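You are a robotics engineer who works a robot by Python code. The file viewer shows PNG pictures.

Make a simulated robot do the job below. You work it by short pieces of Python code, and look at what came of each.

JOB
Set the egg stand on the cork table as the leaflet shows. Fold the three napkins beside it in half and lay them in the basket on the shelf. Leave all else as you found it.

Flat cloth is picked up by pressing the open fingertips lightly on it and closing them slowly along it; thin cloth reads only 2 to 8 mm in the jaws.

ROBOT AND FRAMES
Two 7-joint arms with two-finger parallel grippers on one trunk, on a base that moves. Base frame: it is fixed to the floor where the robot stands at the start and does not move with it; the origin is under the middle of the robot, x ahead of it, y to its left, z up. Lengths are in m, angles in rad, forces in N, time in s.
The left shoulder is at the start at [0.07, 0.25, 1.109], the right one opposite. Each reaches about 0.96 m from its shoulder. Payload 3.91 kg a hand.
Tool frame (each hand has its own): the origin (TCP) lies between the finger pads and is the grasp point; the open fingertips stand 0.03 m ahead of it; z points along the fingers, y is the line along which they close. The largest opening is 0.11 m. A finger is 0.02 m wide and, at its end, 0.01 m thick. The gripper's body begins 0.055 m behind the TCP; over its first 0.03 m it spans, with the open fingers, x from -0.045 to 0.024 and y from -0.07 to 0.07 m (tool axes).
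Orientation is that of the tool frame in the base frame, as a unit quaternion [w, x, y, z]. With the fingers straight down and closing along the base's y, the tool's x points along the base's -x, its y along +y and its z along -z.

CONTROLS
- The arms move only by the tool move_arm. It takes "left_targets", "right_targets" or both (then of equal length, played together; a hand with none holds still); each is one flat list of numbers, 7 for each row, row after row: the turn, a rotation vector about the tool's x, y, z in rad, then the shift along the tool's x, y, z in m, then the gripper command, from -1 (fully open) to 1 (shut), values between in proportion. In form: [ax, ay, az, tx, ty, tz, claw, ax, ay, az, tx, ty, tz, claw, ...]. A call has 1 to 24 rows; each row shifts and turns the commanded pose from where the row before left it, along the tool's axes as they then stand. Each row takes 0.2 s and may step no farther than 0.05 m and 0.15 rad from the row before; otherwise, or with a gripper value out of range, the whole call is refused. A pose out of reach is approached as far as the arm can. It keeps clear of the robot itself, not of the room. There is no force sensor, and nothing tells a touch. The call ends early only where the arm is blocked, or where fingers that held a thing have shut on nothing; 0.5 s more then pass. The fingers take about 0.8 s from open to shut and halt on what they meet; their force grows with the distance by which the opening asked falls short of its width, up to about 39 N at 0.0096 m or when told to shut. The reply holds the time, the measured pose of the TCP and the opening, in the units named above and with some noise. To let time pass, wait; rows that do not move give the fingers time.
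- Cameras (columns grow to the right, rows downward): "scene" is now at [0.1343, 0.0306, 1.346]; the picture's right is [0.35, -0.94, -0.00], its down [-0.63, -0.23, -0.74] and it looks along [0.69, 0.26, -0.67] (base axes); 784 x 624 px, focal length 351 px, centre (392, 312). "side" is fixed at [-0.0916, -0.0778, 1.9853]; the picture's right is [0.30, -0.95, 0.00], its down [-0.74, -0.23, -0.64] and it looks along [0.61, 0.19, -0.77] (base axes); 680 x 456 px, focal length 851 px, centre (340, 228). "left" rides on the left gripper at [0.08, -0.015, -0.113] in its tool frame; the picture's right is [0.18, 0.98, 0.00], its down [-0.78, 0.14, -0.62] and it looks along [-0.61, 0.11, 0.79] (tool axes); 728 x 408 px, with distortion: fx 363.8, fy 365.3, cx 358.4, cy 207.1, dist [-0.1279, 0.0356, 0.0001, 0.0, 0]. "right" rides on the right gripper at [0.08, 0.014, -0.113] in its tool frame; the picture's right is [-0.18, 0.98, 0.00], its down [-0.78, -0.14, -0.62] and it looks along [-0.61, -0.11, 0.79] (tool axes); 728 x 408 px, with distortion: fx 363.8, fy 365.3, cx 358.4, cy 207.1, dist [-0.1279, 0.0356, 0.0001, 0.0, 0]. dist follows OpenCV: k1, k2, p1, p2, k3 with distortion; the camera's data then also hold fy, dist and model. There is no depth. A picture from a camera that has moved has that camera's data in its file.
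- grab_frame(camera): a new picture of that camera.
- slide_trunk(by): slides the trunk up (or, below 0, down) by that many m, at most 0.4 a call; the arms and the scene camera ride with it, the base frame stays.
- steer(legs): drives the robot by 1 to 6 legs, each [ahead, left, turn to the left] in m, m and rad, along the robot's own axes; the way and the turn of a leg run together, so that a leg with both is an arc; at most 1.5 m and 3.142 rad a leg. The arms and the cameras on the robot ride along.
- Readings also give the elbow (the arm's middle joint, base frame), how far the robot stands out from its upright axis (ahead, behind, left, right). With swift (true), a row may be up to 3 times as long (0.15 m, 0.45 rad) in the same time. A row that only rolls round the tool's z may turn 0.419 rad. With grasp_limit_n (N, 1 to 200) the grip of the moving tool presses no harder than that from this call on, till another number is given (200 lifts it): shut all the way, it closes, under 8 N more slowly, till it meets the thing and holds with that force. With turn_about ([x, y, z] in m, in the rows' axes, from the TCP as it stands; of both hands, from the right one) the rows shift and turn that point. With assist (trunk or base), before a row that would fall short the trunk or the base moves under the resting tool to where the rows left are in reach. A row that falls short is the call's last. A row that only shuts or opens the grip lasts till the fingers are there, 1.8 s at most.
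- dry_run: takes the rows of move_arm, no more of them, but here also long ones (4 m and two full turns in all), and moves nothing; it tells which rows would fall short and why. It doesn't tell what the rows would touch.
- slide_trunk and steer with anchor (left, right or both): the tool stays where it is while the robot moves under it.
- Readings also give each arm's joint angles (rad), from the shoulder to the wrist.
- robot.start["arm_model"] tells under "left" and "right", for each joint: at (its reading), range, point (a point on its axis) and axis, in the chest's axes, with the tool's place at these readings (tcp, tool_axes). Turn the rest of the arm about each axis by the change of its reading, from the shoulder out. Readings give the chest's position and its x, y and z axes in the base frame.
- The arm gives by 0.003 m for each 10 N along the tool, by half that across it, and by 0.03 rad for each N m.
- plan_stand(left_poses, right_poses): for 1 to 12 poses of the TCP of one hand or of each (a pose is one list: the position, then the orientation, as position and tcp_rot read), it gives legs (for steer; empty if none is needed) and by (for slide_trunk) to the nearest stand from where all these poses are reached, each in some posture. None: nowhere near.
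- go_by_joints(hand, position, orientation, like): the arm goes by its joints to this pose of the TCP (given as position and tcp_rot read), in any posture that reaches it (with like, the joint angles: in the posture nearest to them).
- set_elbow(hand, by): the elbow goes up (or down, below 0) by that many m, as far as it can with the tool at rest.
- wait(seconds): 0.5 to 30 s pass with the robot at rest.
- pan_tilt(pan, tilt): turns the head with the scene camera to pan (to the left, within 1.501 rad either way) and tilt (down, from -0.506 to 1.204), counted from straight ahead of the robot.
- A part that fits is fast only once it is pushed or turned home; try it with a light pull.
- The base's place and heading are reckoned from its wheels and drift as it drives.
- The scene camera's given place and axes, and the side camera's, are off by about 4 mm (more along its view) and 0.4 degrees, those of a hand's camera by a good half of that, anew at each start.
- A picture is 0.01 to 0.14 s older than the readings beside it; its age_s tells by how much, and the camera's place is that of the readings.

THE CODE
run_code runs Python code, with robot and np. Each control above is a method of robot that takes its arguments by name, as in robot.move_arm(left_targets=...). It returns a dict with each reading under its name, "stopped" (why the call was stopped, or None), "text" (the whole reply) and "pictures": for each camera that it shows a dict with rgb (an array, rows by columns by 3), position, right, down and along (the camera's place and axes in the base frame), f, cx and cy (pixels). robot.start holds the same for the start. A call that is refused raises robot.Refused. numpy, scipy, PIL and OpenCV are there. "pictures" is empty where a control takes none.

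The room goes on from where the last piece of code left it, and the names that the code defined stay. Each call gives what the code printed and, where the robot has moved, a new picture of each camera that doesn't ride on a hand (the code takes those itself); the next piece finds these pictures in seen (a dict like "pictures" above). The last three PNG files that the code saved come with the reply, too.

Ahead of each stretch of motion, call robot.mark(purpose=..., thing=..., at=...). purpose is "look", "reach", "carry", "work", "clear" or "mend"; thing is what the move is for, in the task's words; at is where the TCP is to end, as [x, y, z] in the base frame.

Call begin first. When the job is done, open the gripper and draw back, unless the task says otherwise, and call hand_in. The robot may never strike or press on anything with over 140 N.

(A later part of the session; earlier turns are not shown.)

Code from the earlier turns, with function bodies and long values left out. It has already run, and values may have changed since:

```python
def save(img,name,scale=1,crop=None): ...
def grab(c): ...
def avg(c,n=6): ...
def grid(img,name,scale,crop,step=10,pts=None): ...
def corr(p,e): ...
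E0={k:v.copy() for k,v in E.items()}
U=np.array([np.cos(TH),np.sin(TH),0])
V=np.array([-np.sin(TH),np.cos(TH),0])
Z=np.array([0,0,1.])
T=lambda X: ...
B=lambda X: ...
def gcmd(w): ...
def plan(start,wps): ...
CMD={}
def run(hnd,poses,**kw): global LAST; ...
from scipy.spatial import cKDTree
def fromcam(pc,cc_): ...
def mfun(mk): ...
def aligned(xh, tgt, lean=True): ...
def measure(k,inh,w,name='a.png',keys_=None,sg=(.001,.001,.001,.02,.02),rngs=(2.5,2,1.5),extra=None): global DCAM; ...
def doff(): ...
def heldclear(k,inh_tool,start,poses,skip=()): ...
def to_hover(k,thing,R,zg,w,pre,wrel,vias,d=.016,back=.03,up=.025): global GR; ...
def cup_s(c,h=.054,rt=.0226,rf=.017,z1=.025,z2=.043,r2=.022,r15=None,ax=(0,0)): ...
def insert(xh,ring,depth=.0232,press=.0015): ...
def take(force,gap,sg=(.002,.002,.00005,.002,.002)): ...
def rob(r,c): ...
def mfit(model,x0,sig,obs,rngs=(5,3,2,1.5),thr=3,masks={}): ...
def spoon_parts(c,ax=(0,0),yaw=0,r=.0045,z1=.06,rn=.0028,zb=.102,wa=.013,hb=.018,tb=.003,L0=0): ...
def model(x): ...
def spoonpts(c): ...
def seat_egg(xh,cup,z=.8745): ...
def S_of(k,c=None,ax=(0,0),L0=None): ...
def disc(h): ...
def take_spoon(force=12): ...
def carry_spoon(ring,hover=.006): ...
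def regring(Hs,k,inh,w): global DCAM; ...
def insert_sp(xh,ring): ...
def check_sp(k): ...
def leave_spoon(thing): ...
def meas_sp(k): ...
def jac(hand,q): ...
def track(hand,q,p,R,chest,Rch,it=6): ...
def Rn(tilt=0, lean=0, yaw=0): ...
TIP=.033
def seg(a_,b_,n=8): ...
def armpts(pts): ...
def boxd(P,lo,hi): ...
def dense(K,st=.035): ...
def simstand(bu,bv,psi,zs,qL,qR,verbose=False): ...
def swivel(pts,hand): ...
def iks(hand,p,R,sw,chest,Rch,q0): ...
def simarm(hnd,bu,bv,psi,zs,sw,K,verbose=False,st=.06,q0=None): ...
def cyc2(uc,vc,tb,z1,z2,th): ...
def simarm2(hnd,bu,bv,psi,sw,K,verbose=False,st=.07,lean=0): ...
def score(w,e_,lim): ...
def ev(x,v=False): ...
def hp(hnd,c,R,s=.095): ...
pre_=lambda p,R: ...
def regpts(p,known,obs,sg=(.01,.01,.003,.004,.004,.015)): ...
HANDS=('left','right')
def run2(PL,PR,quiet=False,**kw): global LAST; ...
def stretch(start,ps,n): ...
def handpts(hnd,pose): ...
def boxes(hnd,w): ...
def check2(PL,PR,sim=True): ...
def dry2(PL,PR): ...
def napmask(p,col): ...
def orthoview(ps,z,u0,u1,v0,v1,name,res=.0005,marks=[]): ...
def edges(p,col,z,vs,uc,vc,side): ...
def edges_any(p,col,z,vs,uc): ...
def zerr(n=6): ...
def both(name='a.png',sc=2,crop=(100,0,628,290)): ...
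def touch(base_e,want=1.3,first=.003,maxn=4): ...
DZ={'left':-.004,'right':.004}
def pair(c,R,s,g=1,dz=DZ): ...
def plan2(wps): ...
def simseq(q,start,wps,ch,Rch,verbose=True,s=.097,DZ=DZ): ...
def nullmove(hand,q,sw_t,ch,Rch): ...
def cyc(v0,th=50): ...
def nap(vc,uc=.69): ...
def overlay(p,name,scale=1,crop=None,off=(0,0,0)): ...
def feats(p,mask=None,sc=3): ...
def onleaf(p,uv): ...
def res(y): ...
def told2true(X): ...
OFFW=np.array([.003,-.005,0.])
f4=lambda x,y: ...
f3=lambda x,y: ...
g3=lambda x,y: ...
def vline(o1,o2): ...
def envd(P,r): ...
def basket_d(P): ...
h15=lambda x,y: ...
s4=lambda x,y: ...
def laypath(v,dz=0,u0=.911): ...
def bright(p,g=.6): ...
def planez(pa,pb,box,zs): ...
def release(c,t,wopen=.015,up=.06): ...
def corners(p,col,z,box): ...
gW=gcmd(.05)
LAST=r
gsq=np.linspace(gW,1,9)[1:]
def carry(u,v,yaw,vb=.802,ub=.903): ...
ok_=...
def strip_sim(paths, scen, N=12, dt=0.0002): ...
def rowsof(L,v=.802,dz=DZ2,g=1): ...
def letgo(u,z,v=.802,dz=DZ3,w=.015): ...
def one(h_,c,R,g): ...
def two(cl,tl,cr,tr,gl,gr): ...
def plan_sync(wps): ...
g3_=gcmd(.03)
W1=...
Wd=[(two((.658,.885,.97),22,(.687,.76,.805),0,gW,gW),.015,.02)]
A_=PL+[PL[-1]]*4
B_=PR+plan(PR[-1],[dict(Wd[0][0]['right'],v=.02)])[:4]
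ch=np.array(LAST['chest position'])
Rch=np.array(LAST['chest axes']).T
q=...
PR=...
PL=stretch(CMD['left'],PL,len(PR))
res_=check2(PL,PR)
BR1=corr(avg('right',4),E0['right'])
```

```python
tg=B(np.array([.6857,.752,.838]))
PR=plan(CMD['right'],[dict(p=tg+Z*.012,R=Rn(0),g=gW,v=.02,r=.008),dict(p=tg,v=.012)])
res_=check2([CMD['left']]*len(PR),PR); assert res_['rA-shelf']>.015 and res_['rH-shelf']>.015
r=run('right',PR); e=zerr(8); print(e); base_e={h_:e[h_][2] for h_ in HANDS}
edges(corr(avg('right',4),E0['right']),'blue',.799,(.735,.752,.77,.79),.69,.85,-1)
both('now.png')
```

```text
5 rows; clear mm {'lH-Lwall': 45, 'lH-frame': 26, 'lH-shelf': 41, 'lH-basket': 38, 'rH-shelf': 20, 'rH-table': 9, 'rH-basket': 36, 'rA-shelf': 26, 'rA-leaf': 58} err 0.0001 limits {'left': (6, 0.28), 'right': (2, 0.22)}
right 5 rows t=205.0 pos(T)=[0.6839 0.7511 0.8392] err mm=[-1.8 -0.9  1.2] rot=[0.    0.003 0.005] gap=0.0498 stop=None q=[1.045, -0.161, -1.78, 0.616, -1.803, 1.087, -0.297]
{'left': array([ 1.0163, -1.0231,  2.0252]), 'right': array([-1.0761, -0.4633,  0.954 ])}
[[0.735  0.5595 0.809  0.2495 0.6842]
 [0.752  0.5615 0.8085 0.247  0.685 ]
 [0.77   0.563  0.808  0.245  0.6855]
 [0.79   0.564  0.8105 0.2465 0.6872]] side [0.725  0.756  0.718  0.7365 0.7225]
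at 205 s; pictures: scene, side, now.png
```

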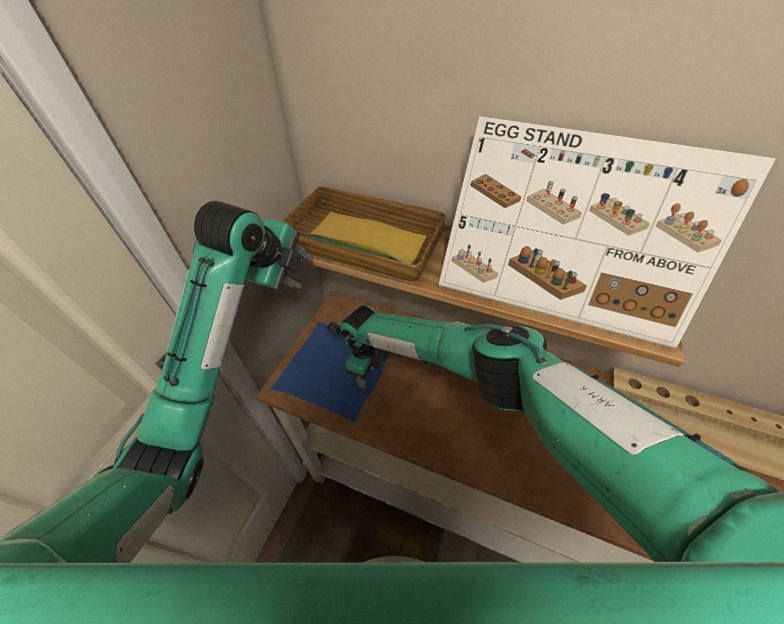

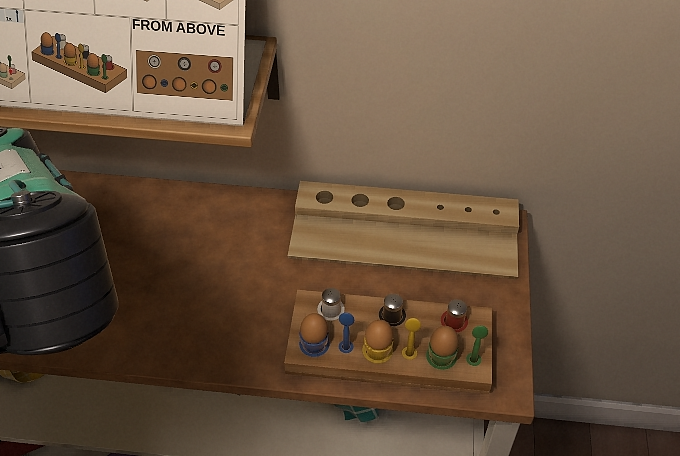

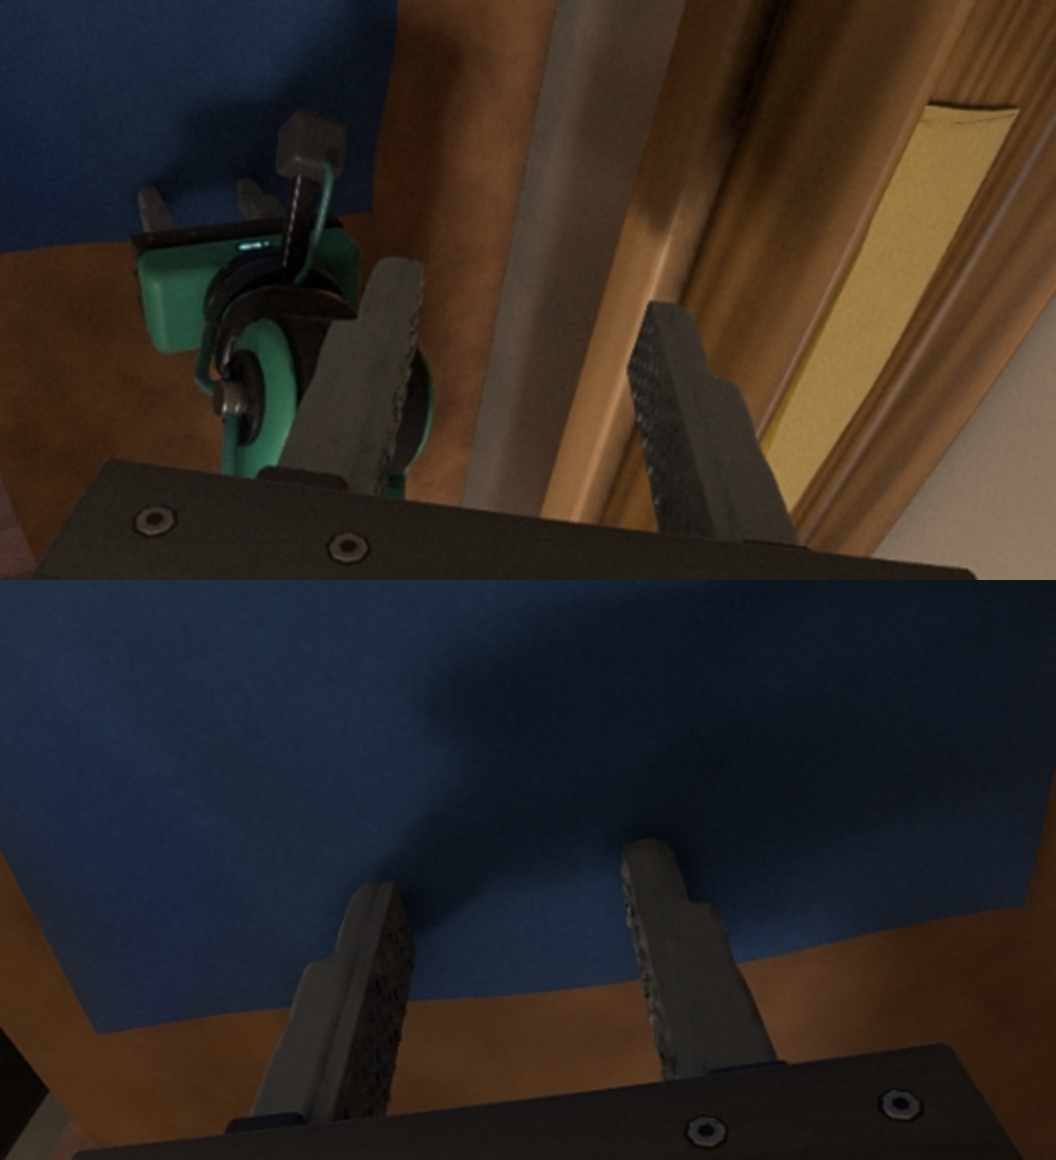

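```python
run('right',[(CMD['right'][0]-Z*.006+U*.001,CMD['right'][1],gW)])
pr_=zerr(6)['right'][2]-base_e['right']; print('press',pr_)
if pr_>1.2:
    robot.mark(purpose='work',thing='blue napkin',at=[float(x) for x in CMD['right'][0]])
    p0_=CMD['right'][0]+Z*float(np.clip(pr_-2.2,-1,2))/1000
    r=run('right',[(p0_,CMD['right'][1],float(g)) for g in gsq])
    both('now.png'); p=avg('scene',3); save(bright(p,.75),'sc.png',5,(250,290,430,440)); print(T(CMD['right'][0]))
```

```text
right 1 rows t=205.7 pos(T)=[0.6849 0.7505 0.8349] err mm=[-1.8 -1.5  2.9] rot=[-0.001  0.002  0.004] gap=0.0498 stop=None q=[1.037, -0.173, -1.778, 0.585, -1.801, 1.08, -0.312]
press 1.8197275119425926
right 8 rows t=208.2 pos(T)=[0.685  0.7513 0.835 ] err mm=[-1.7 -0.7  3.4] rot=[0.    0.    0.004] gap=0.002 stop=None q=[1.037, -0.175, -1.778, 0.581, -1.801, 1.08, -0.314]
[0.6867 0.752  0.8316]
at 208 s; pictures: scene, side, now.png, sc.png
```

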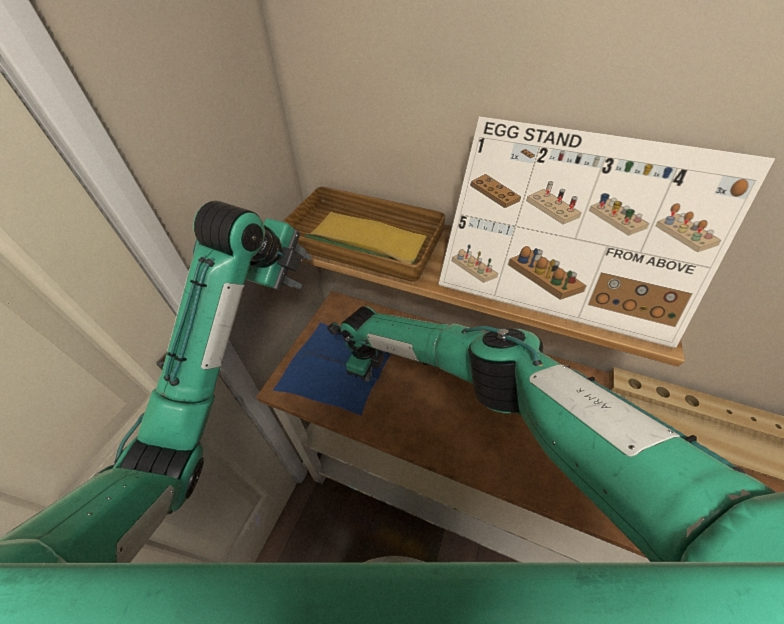

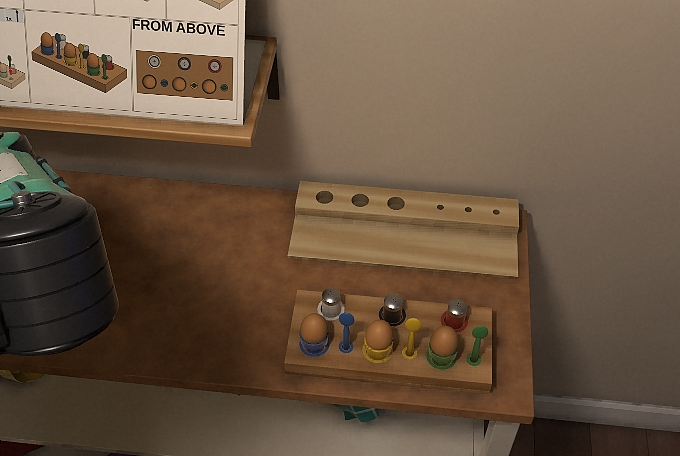

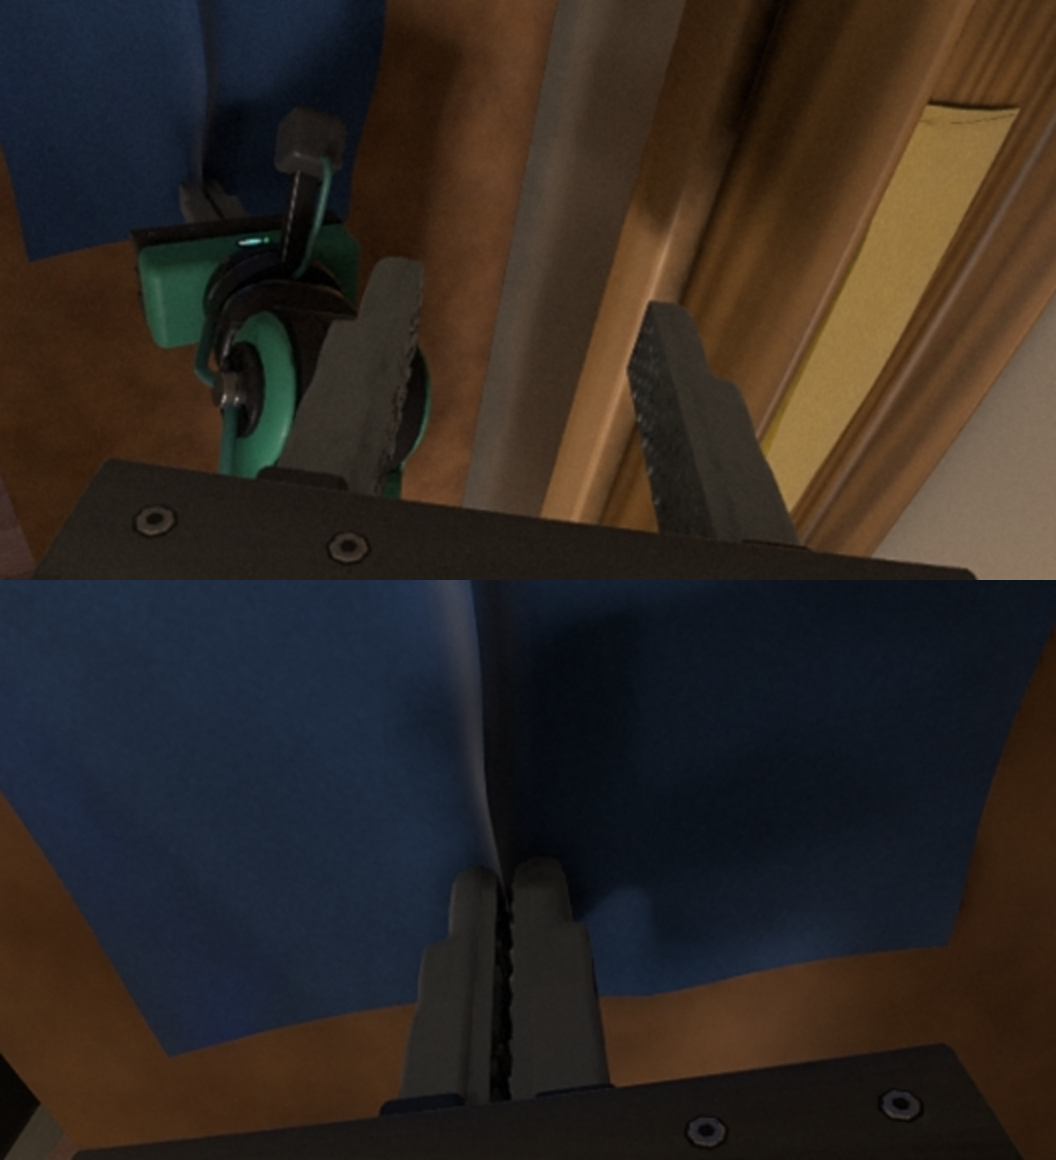

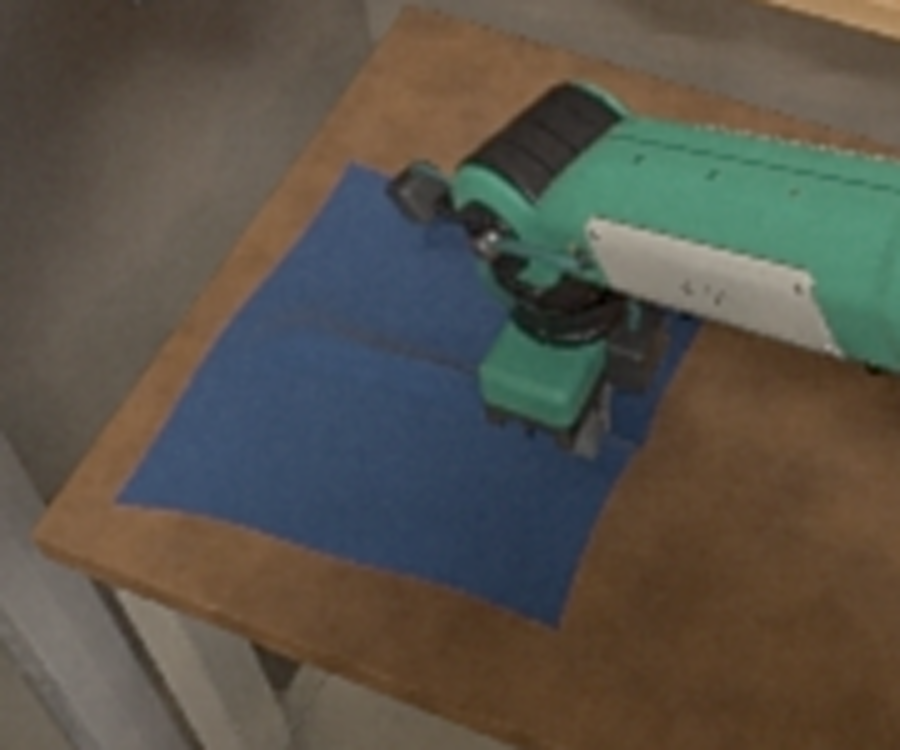

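```python
p0_=CMD['right'][0]; R0_=CMD['right'][1]
PR=plan(CMD['right'],[dict(p=p0_+Z*.007-V*.003,v=.01,r=.003),dict(p=p0_+Z*.007-V*.054,v=.016)])
PL=plan(CMD['left'],[dict(one('left',(.66,.884,1.03),Rn(27),gW),v=.035,r=.05),dict(one('left',(.652,.889,.92),Rn(12),gW),v=.04,r=.04),dict(one('left',(.665,.892,.855),Rn(2),gW),v=.03)])
print(len(PL),len(PR)); PR=PR+[PR[-1]]*(len(PL)-len(PR))
res_=check2(PL,PR); dry2(PL,PR)
assert res_['hands']>.025 and min(v_ for k,v_ in res_.items() if 'table' not in k)>.015
robot.mark(purpose='carry',thing='blue napkin',at=[float(x) for x in PR[-1][0]])
r=run2(PL,PR); print(zerr())
both('now.png',sc=1.5,crop=(0,0,728,408))
BL1=corr(avg('left',4),E0['left'])
edges(BL1,'blue',.791,(.92,.905,.892,.875,.855),.69,.80,1)
orthoview([bright(BL1,.6)],.791,.52,.86,.70,1.0,'o2.png',res=.0005)
```

```text
10 5
10 rows; clear mm {'hands': 30, 'lH-Lwall': 36, 'lH-frame': 19, 'lH-shelf': 34, 'lH-table': 54, 'lH-basket': 39, 'rH-shelf': 41, 'rH-table': 8, 'rH-basket': 59, 'rA-shelf': 23, 'rA-leaf': 47} err 0.0002 limits {'left': (6, 0.3), 'right': (2, 0.21)}
every row is in reach
10 rows t= 210.6 stop= None
  l pos=[0.6638 0.891  0.8853] err=[-0.  -1.   1.3] rot=[-0.001  0.008  0.006] gap=0.0498 elbow=[0.29 0.85 1.09] q=[ 0.57  0.18 -0.43  1.13  0.38 -1.57 -1.66]
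  r pos=[0.6848 0.6958 0.84  ] err=[-1.9 -2.2  1.4] rot=[0.    0.    0.004] gap=0.002 elbow=[0.61 0.38 1.21] q=[ 1.07  0.03 -1.81  0.91 -1.85  1.08 -0.17]
{'left': array([ 0.2178, -0.1198,  1.7276]), 'right': array([-1.0927, -1.6263,  1.1322])}
[[0.92   0.5665 0.773  0.2065 0.6697]
 [0.905  0.5695 0.774  0.2045 0.6717]
 [0.892  0.5715 0.7755 0.204  0.6735]
 [0.875  0.5735 0.778  0.2045 0.6757]
 [0.855  0.574  0.7815 0.2075 0.6777]] side [0.9235 0.9235 0.92   0.9235 0.9315]
at 211 s; pictures: scene, side, now.png, o2.png
```

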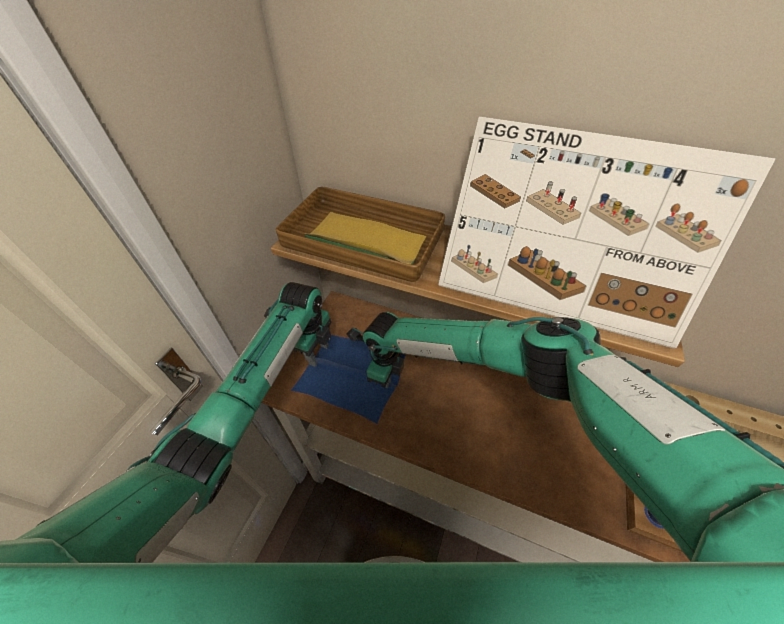

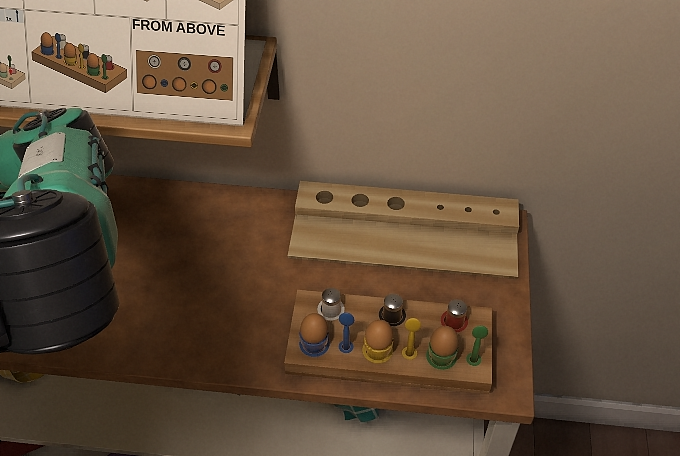

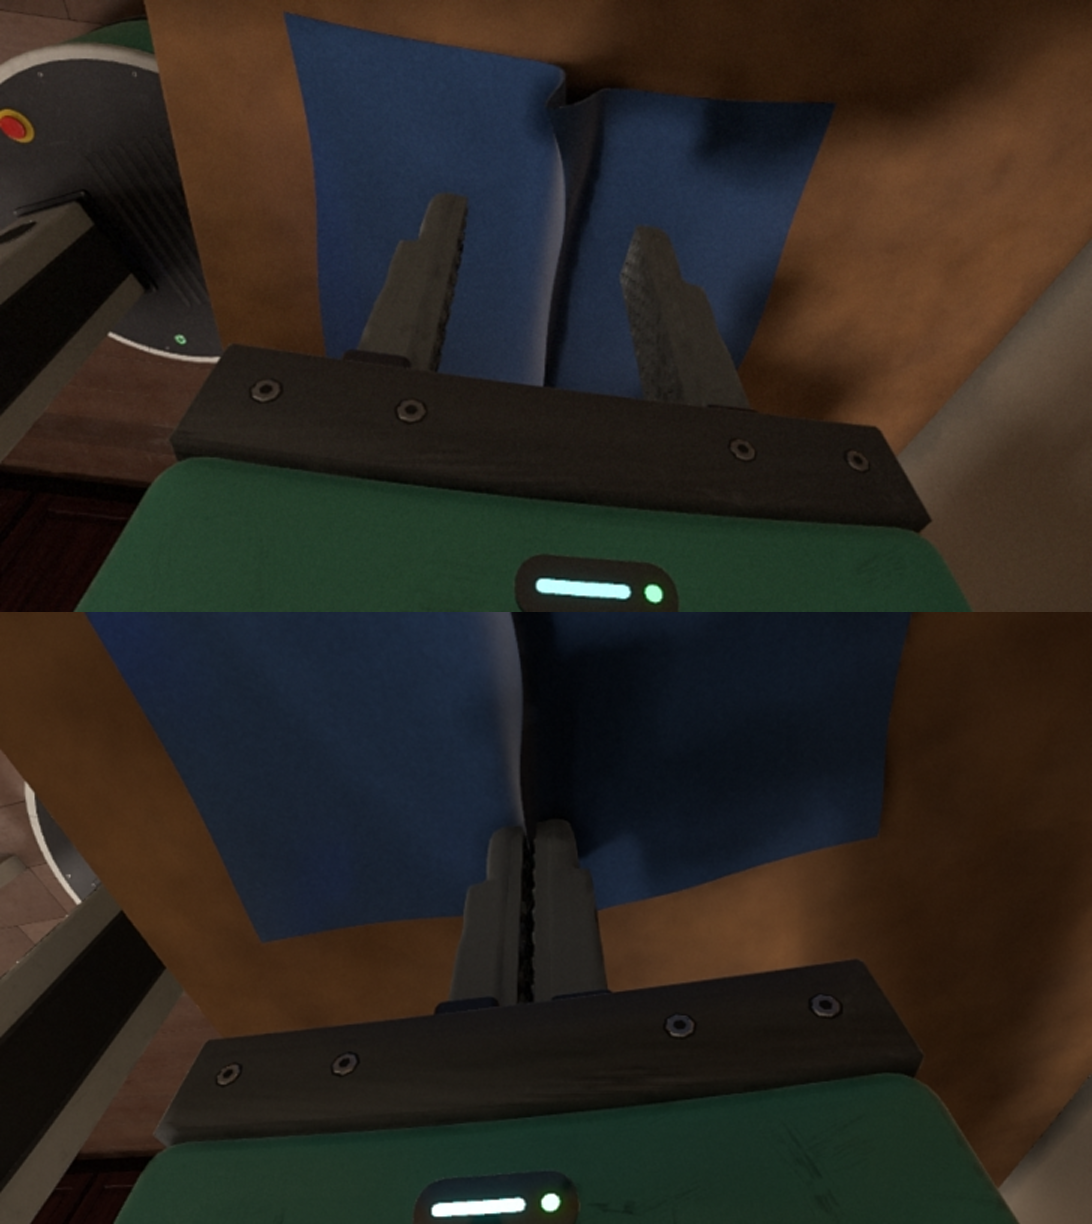

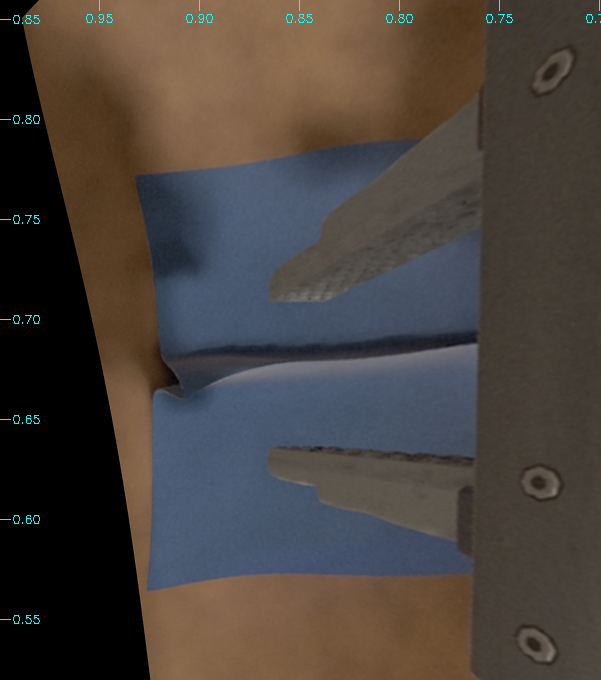

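```python
BS=avg('scene',8); BL=avg('left',8); BR=avg('right',6)
grid(bright(BS,.55),'s.png',9,(285,325,410,428)); grid(bright(BL,.5),'l.png',8,(320,25,440,135))
bs=corr(BS,E0['scene']); bl=corr(BL,E0['left']); br=corr(BR,E0['right'])
edges(br,'blue',.799,(.68,.696,.715,.73),.69,.79,-1)
orthoview([bright(bs,.6),bright(br,.6)],.798,.52,.86,.62,.96,'o2.png',res=.0006)
```

```text
[[0.68   0.578  0.7945 0.2165 0.6862]
 [0.696  0.5795 0.793  0.2135 0.6862]
 [0.715  0.5815 0.791  0.2095 0.6862]
 [0.73   0.582  0.791  0.209  0.6865]] side [0.673 0.671 0.701 0.668 0.676]
at 211 s; pictures: s.png, l.png, o2.png
```

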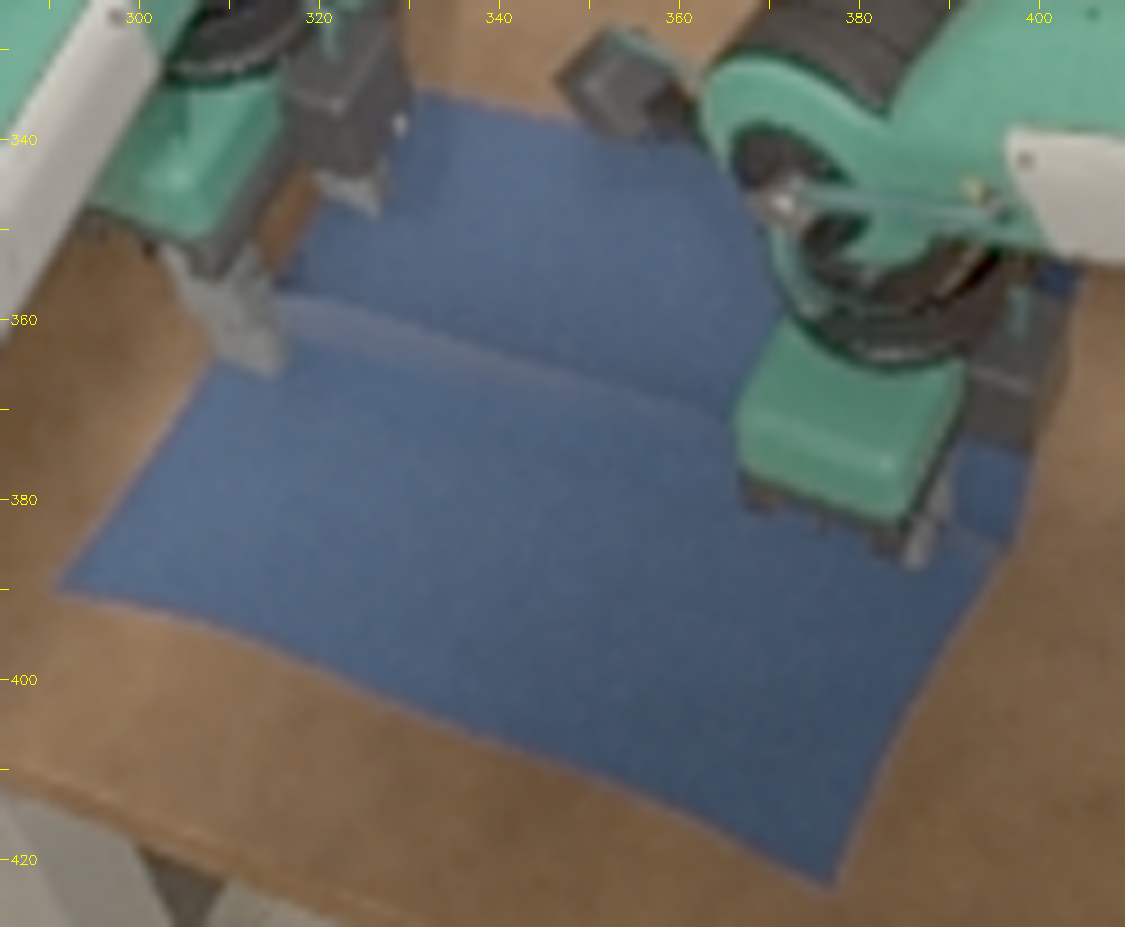

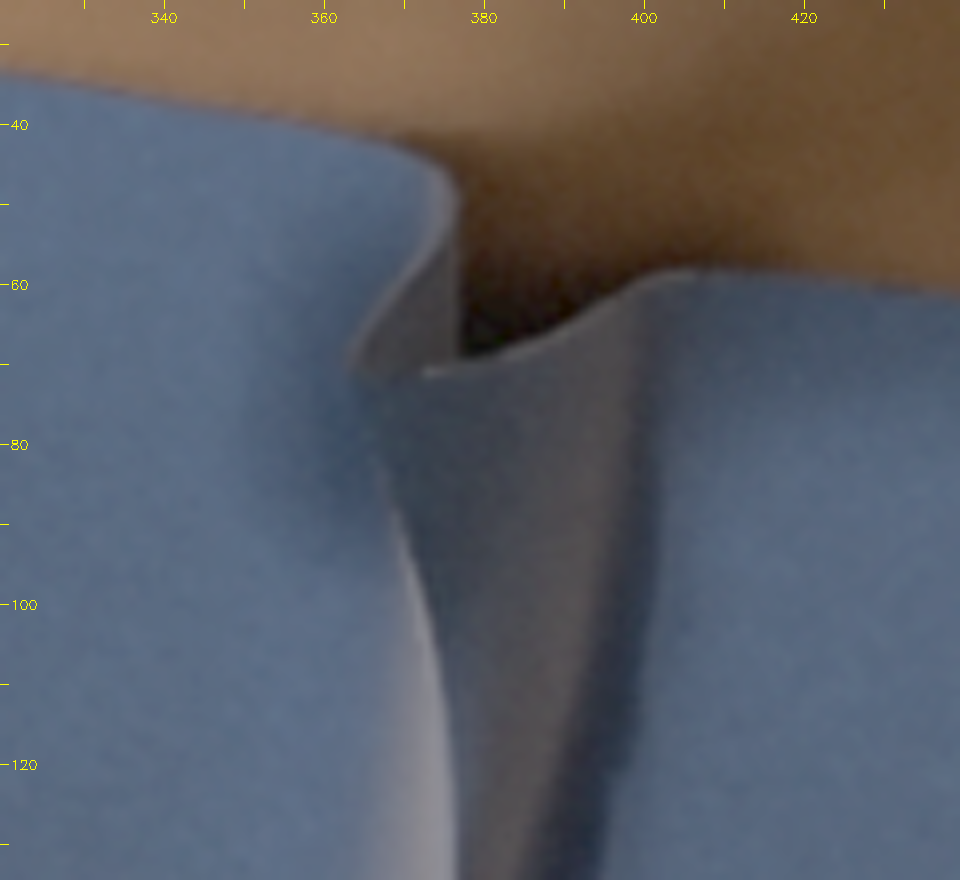

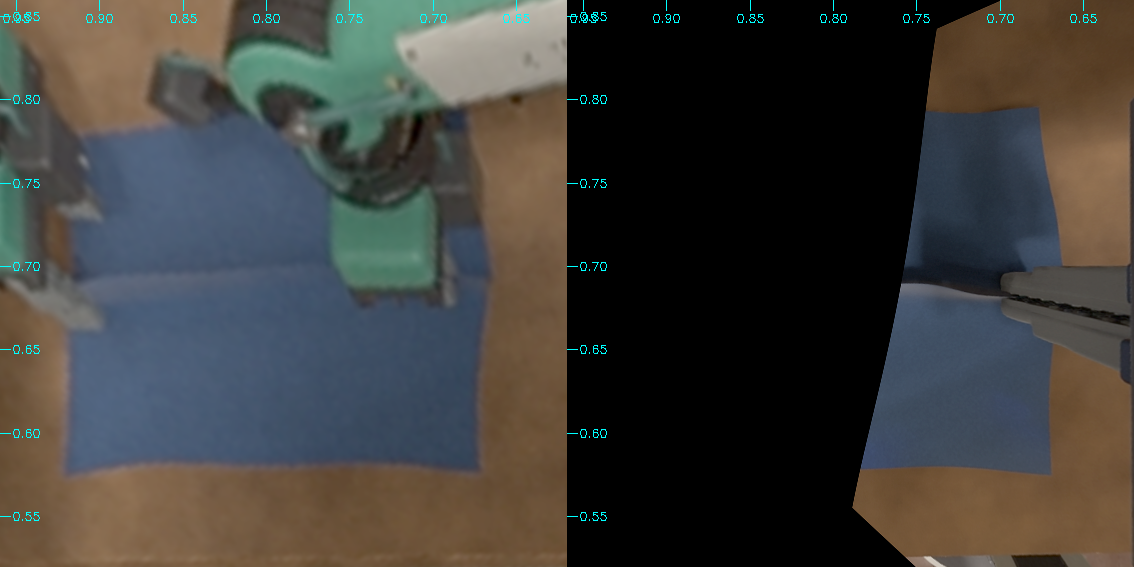

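```python
tg=B(np.array([.6755,.892,.834]))
PL=plan(CMD['left'],[dict(p=tg+Z*.02,R=Rn(0,0,2),g=gW,v=.02,r=.008),dict(p=tg,v=.014)])
res_=check2(PL,[CMD['right']]*len(PL)); assert min(v_ for k,v_ in res_.items() if 'table' not in k)>.015
robot.mark(purpose='reach',thing='blue napkin',at=[float(x) for x in tg])
r=run('left',PL); print(zerr())
BL2=avg('left',4); edges(corr(BL2,E0['left']),'blue',.791,(.92,.905,.892,.875,.855),.69,.80,1); save(bright(BL2,.6),'pre.png',2,(100,0,628,290))
robot.mark(purpose='work',thing='blue napkin',at=[float(x) for x in tg])
r=run('left',[(tg,CMD['left'][1],float(g)) for g in np.linspace(gW,1,7)[1:]])
both('now.png'); edges(corr(avg('left',4),E0['left']),'blue',.791,(.92,.905,.892,.875,.855),.69,.80,1)
```

```text
5 rows; clear mm {'hands': 30, 'lH-Lwall': 36, 'lH-frame': 39, 'lH-shelf': 25, 'lH-table': 5, 'lH-basket': 40, 'rH-shelf': 41, 'rH-table': 10, 'rH-basket': 59, 'rA-shelf': 23, 'rA-leaf': 46} err 0.0002 limits {'left': (6, 0.47), 'right': (2, 0.41)}
left 5 rows t=211.9 pos(T)=[0.6753 0.8902 0.8352] err mm=[-0.2 -1.8  1.2] rot=[ 0.005  0.004 -0.001] gap=0.0498 stop=None q=[0.625, 0.129, -0.449, 0.89, 0.353, -1.438, -1.665]
{'left': array([ 0.0421, -1.0266,  1.5277]), 'right': array([-1.103 , -1.7216,  1.229 ])}
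[[0.92   0.5655 0.773  0.2075 0.6692]
 [0.905  0.5685 0.774  0.2055 0.6712]
 [0.892  0.5705 0.7755 0.205  0.673 ]
 [0.875  0.572  0.778  0.206  0.675 ]
 [0.855  0.573  0.781  0.208  0.677 ]] side [0.9225 0.923  0.919  0.9225 0.9305]
left 6 rows t=214.5 pos(T)=[0.6754 0.8909 0.8351] err mm=[-0.1 -1.1  1.1] rot=[0.002 0.001 0.009] gap=0.002 stop=None q=[0.625, 0.129, -0.447, 0.89, 0.354, -1.435, -1.66]
[[0.92   0.576  0.763  0.187  0.6695]
 [0.905  0.5785 0.765  0.1865 0.6717]
 [0.892  0.58   0.767  0.187  0.6735]
 [0.875  0.581  0.77   0.189  0.6755]
 [0.855  0.5805 0.775  0.1945 0.6777]] side [0.9245 0.9235 0.9175 0.9235 0.8765]
at 215 s; pictures: scene, side, pre.png, now.png
```

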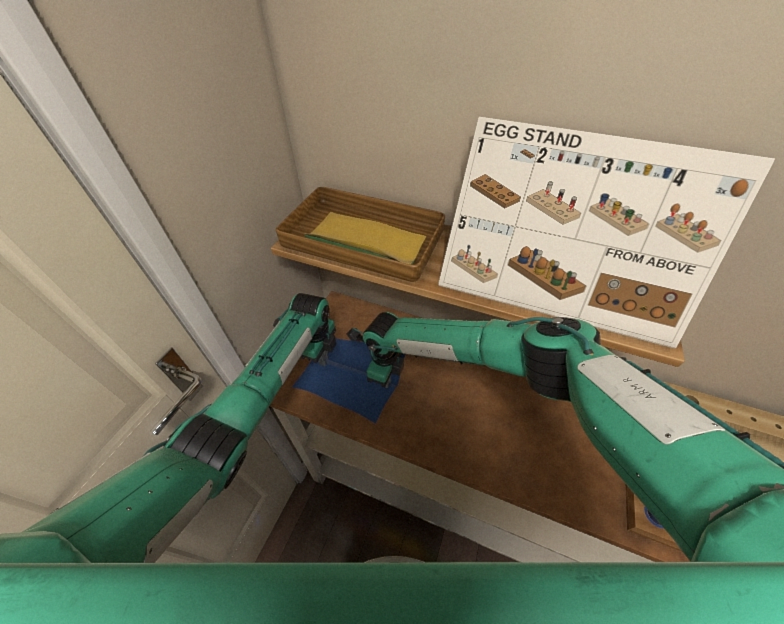

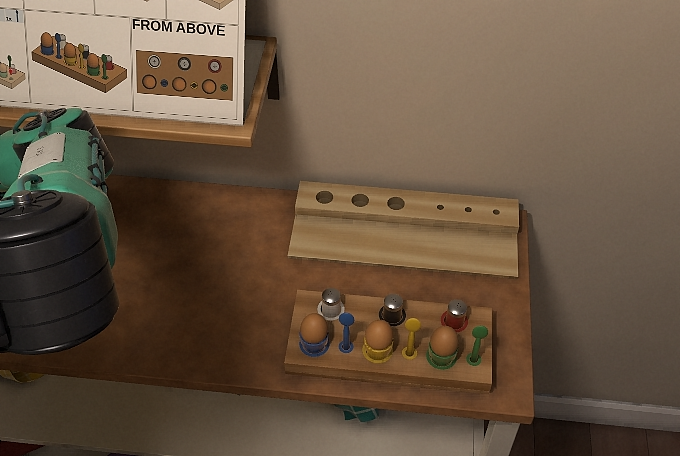

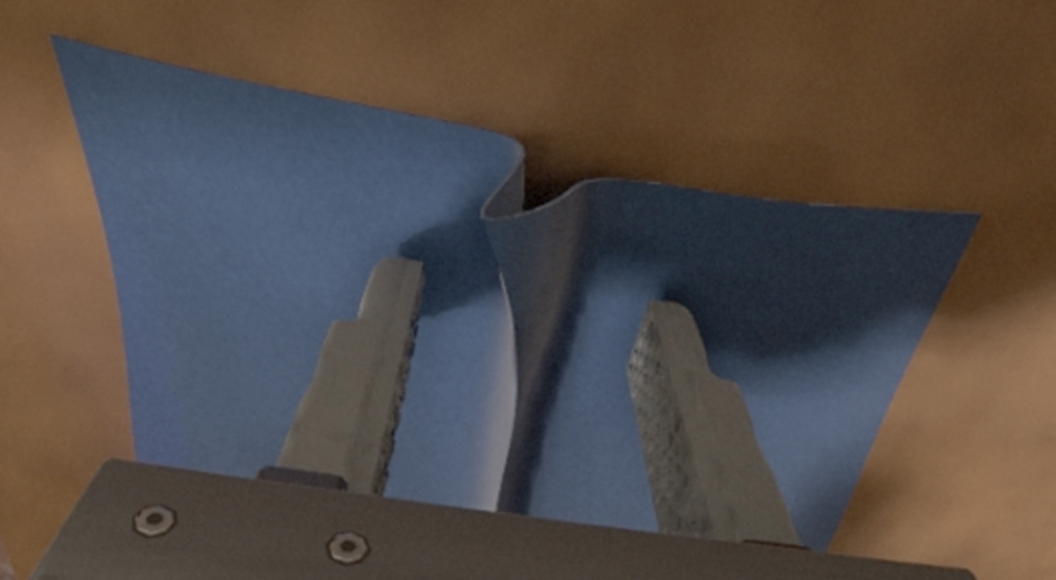

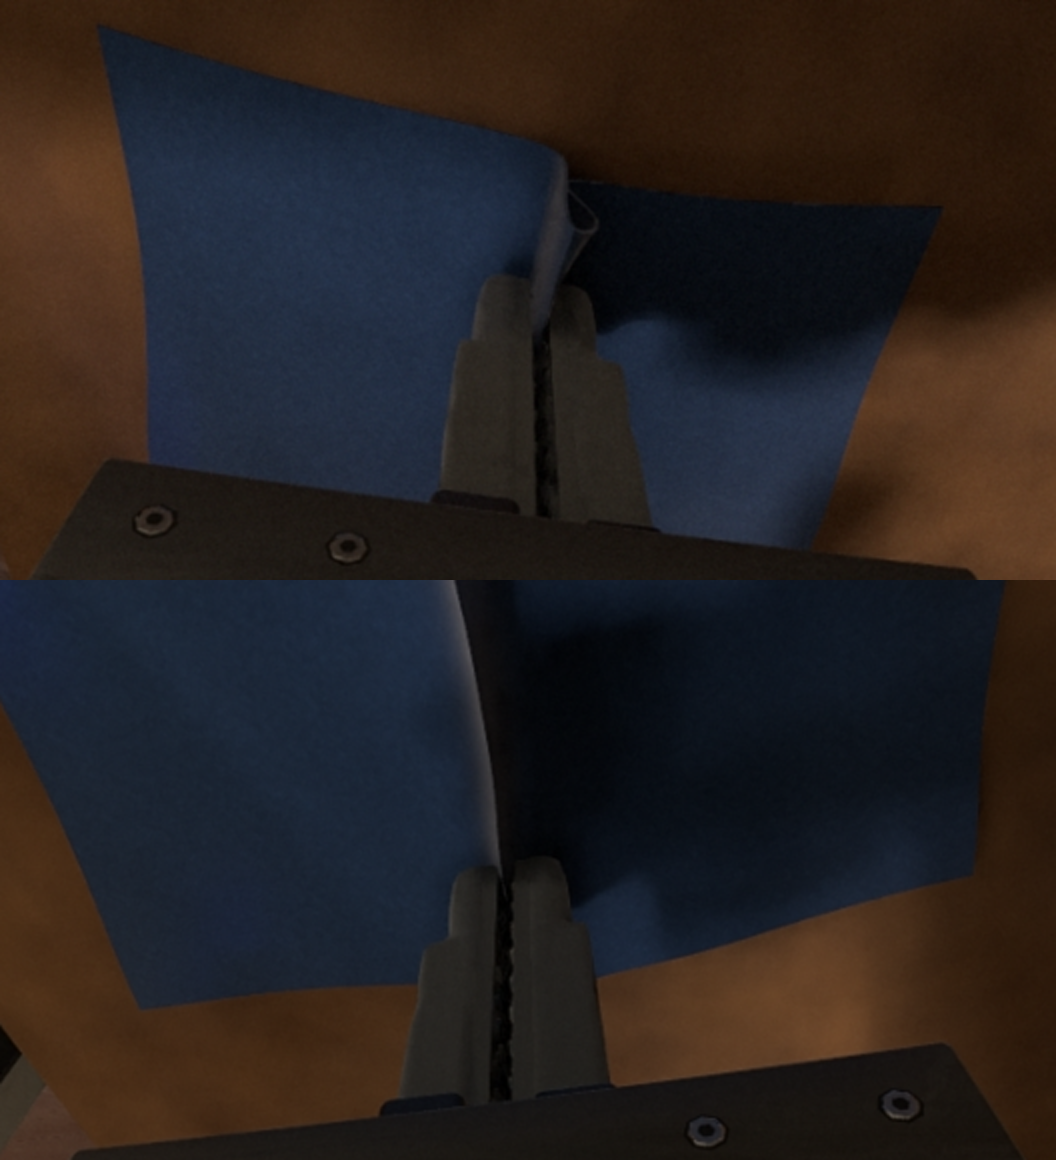

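```python
s=.0971
DZb={'left':-.006,'right':.004}
W=[(pair((.678,.794,.825),Rn(0,0,2.5),s),.015,.01),(pair((.66,.785,.865),Rn(7,0,1.5),s),.022,.02),(pair((.648,.768,.965),Rn(23),s,dz=DZb),.028,.04)]
PL,PR=plan2(W); res_=check2(PL,PR); dry2(PL,PR); assert min(v_ for k,v_ in res_.items() if 'table' not in k)>.018
print([round(float(np.linalg.norm(a[0]-b[0])),4) for a,b in zip(PL,PR)])
robot.mark(purpose='work',thing='blue napkin',at=[float(x) for x in PR[-1][0]])
r=run2(PL,PR)
ok_=all(napmask(grab(h_),'blue')[60:135,300:400].mean()>.08 for h_ in HANDS) and min(r['left_finger_gap'],r['right_finger_gap'])>.001
both('lift.png',sc=1.5,crop=(0,0,728,408)); print(ok_)
if ok_:
    DZb={'left':-.008,'right':.003}
    W=[(pair(c,Rn(t),s,dz=DZb),v_,r_) for c,t,v_,r_ in (((.675,.765,1.16),45,.04,.05),((.712,.768,1.33),53,.04,.04),((.82,.795,1.33),48,.035,.04),((.893,.802,1.305),32,.025,.02),((.903,.802,1.279),27,.014,.02))]
    PL,PR=plan2(W); res_=check2(PL,PR); assert min(v_ for k,v_ in res_.items() if 'table' not in k)>.018
    robot.mark(purpose='carry',thing='blue napkin',at=[float(x) for x in PR[-1][0]])
    r=run2(PL,PR)
    both('now.png',sc=1.5,crop=(0,0,728,408))
    grid(bright(avg('scene',4)),'s.png',7,(290,150,450,275))
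```

```text
9 rows; clear mm {'hands': 30, 'lH-Lwall': 36, 'lH-frame': 30, 'lH-shelf': 31, 'lH-table': 12, 'lH-basket': 48, 'rH-shelf': 22, 'rH-table': 17, 'rH-basket': 36, 'rA-shelf': 16, 'rA-leaf': 40} err 0.0001 limits {'left': (6, 0.47), 'right': (2, 0.42)}
every row is in reach
Traceback (most recent call last):
  File "code126", line 4, in <module>
    PL,PR=plan2(W); res_=check2(PL,PR); dry2(PL,PR); assert min(v_ for k,v_ in res_.items() if 'table' not in k)>.018
                                                            ^^^^^^^^^^^^^^^^^^^^^^^^^^^^^^^^^^^^^^^^^^^^^^^^^^^^^^^^^
AssertionError
at 215 s; pictures: scene, side
```

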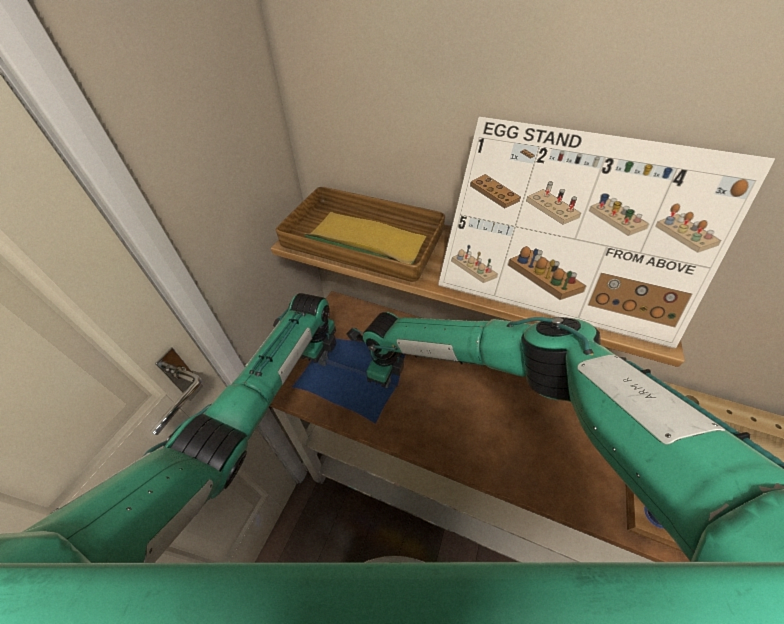

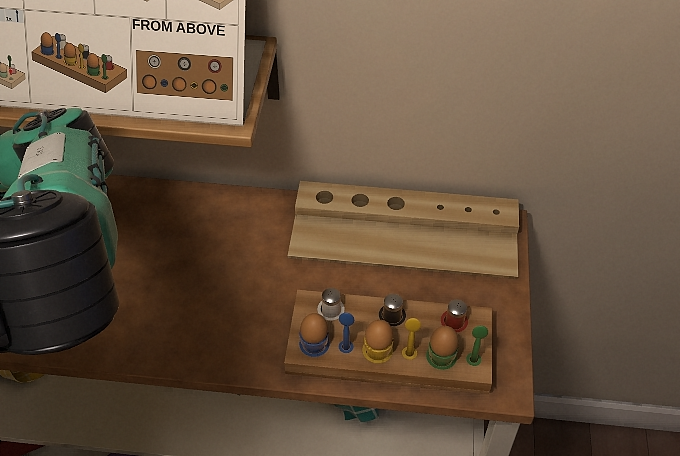

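```python
DZb={'left':-.006,'right':.004}
W=[(pair((.675,.794,.825),Rn(3,0,2.2),s),.015,.01),(pair((.658,.785,.865),Rn(10,0,1.2),s),.022,.02),(pair((.648,.768,.965),Rn(23),s,dz=DZb),.028,.04)]
PL,PR=plan2(W); res_=check2(PL,PR); assert min(v_ for k,v_ in res_.items() if 'table' not in k)>.018
print([round(float(np.linalg.norm(a[0]-b[0])),4) for a,b in zip(PL,PR)])
robot.mark(purpose='work',thing='blue napkin',at=[float(x) for x in PR[-1][0]])
r=run2(PL,PR)
ok_=all(napmask(grab(h_),'blue')[60:135,300:400].mean()>.08 for h_ in HANDS) and min(r['left_finger_gap'],r['right_finger_gap'])>.001
both('lift.png',sc=1.5,crop=(0,0,728,408)); print(ok_)
if ok_:
    DZb={'left':-.008,'right':.003}
    W=[(pair(c,Rn(t),s,dz=DZb),v_,r_) for c,t,v_,r_ in (((.675,.765,1.16),45,.04,.05),((.712,.768,1.33),53,.04,.04),((.82,.795,1.33),48,.035,.04),((.893,.802,1.305),32,.025,.02),((.903,.802,1.279),27,.014,.02))]
    PL,PR=plan2(W); res_=check2(PL,PR); assert min(v_ for k,v_ in res_.items() if 'table' not in k)>.018
    robot.mark(purpose='carry',thing='blue napkin',at=[float(x) for x in PR[-1][0]])
    r=run2(PL,PR)
    both('now.png',sc=1.5,crop=(0,0,728,408))
    grid(bright(avg('scene',4)),'s.png',7,(290,150,450,275))
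```

```text
9 rows; clear mm {'hands': 30, 'lH-Lwall': 36, 'lH-frame': 27, 'lH-shelf': 39, 'lH-table': 12, 'lH-basket': 56, 'rH-shelf': 28, 'rH-table': 16, 'rH-basket': 46, 'rA-shelf': 22, 'rA-leaf': 46} err 0.0001 limits {'left': (6, 0.49), 'right': (2, 0.42)}
[0.1943, 0.1939, 0.1936, 0.1937, 0.1937, 0.1938, 0.1939, 0.1944, 0.1945]
9 rows t= 217.4 stop= None
  l pos=[0.6353 0.8633 0.9912] err=[ 0.2 -1.8  1.8] rot=[-0.003  0.005  0.004] gap=0.002 elbow=[0.21 0.86 1.05] q=[ 0.37  0.28 -0.35  1.69  0.4  -1.54 -1.56]
  r pos=[0.6336 0.6688 1.0001] err=[-1.5 -2.1  0.7] rot=[-0.     0.004 -0.001] gap=0.002 elbow=[0.66 0.34 1.32] q=[ 1.36  0.16 -1.93  1.64 -2.2   1.37  0.48]
False
at 218 s; pictures: scene, side, lift.png
```

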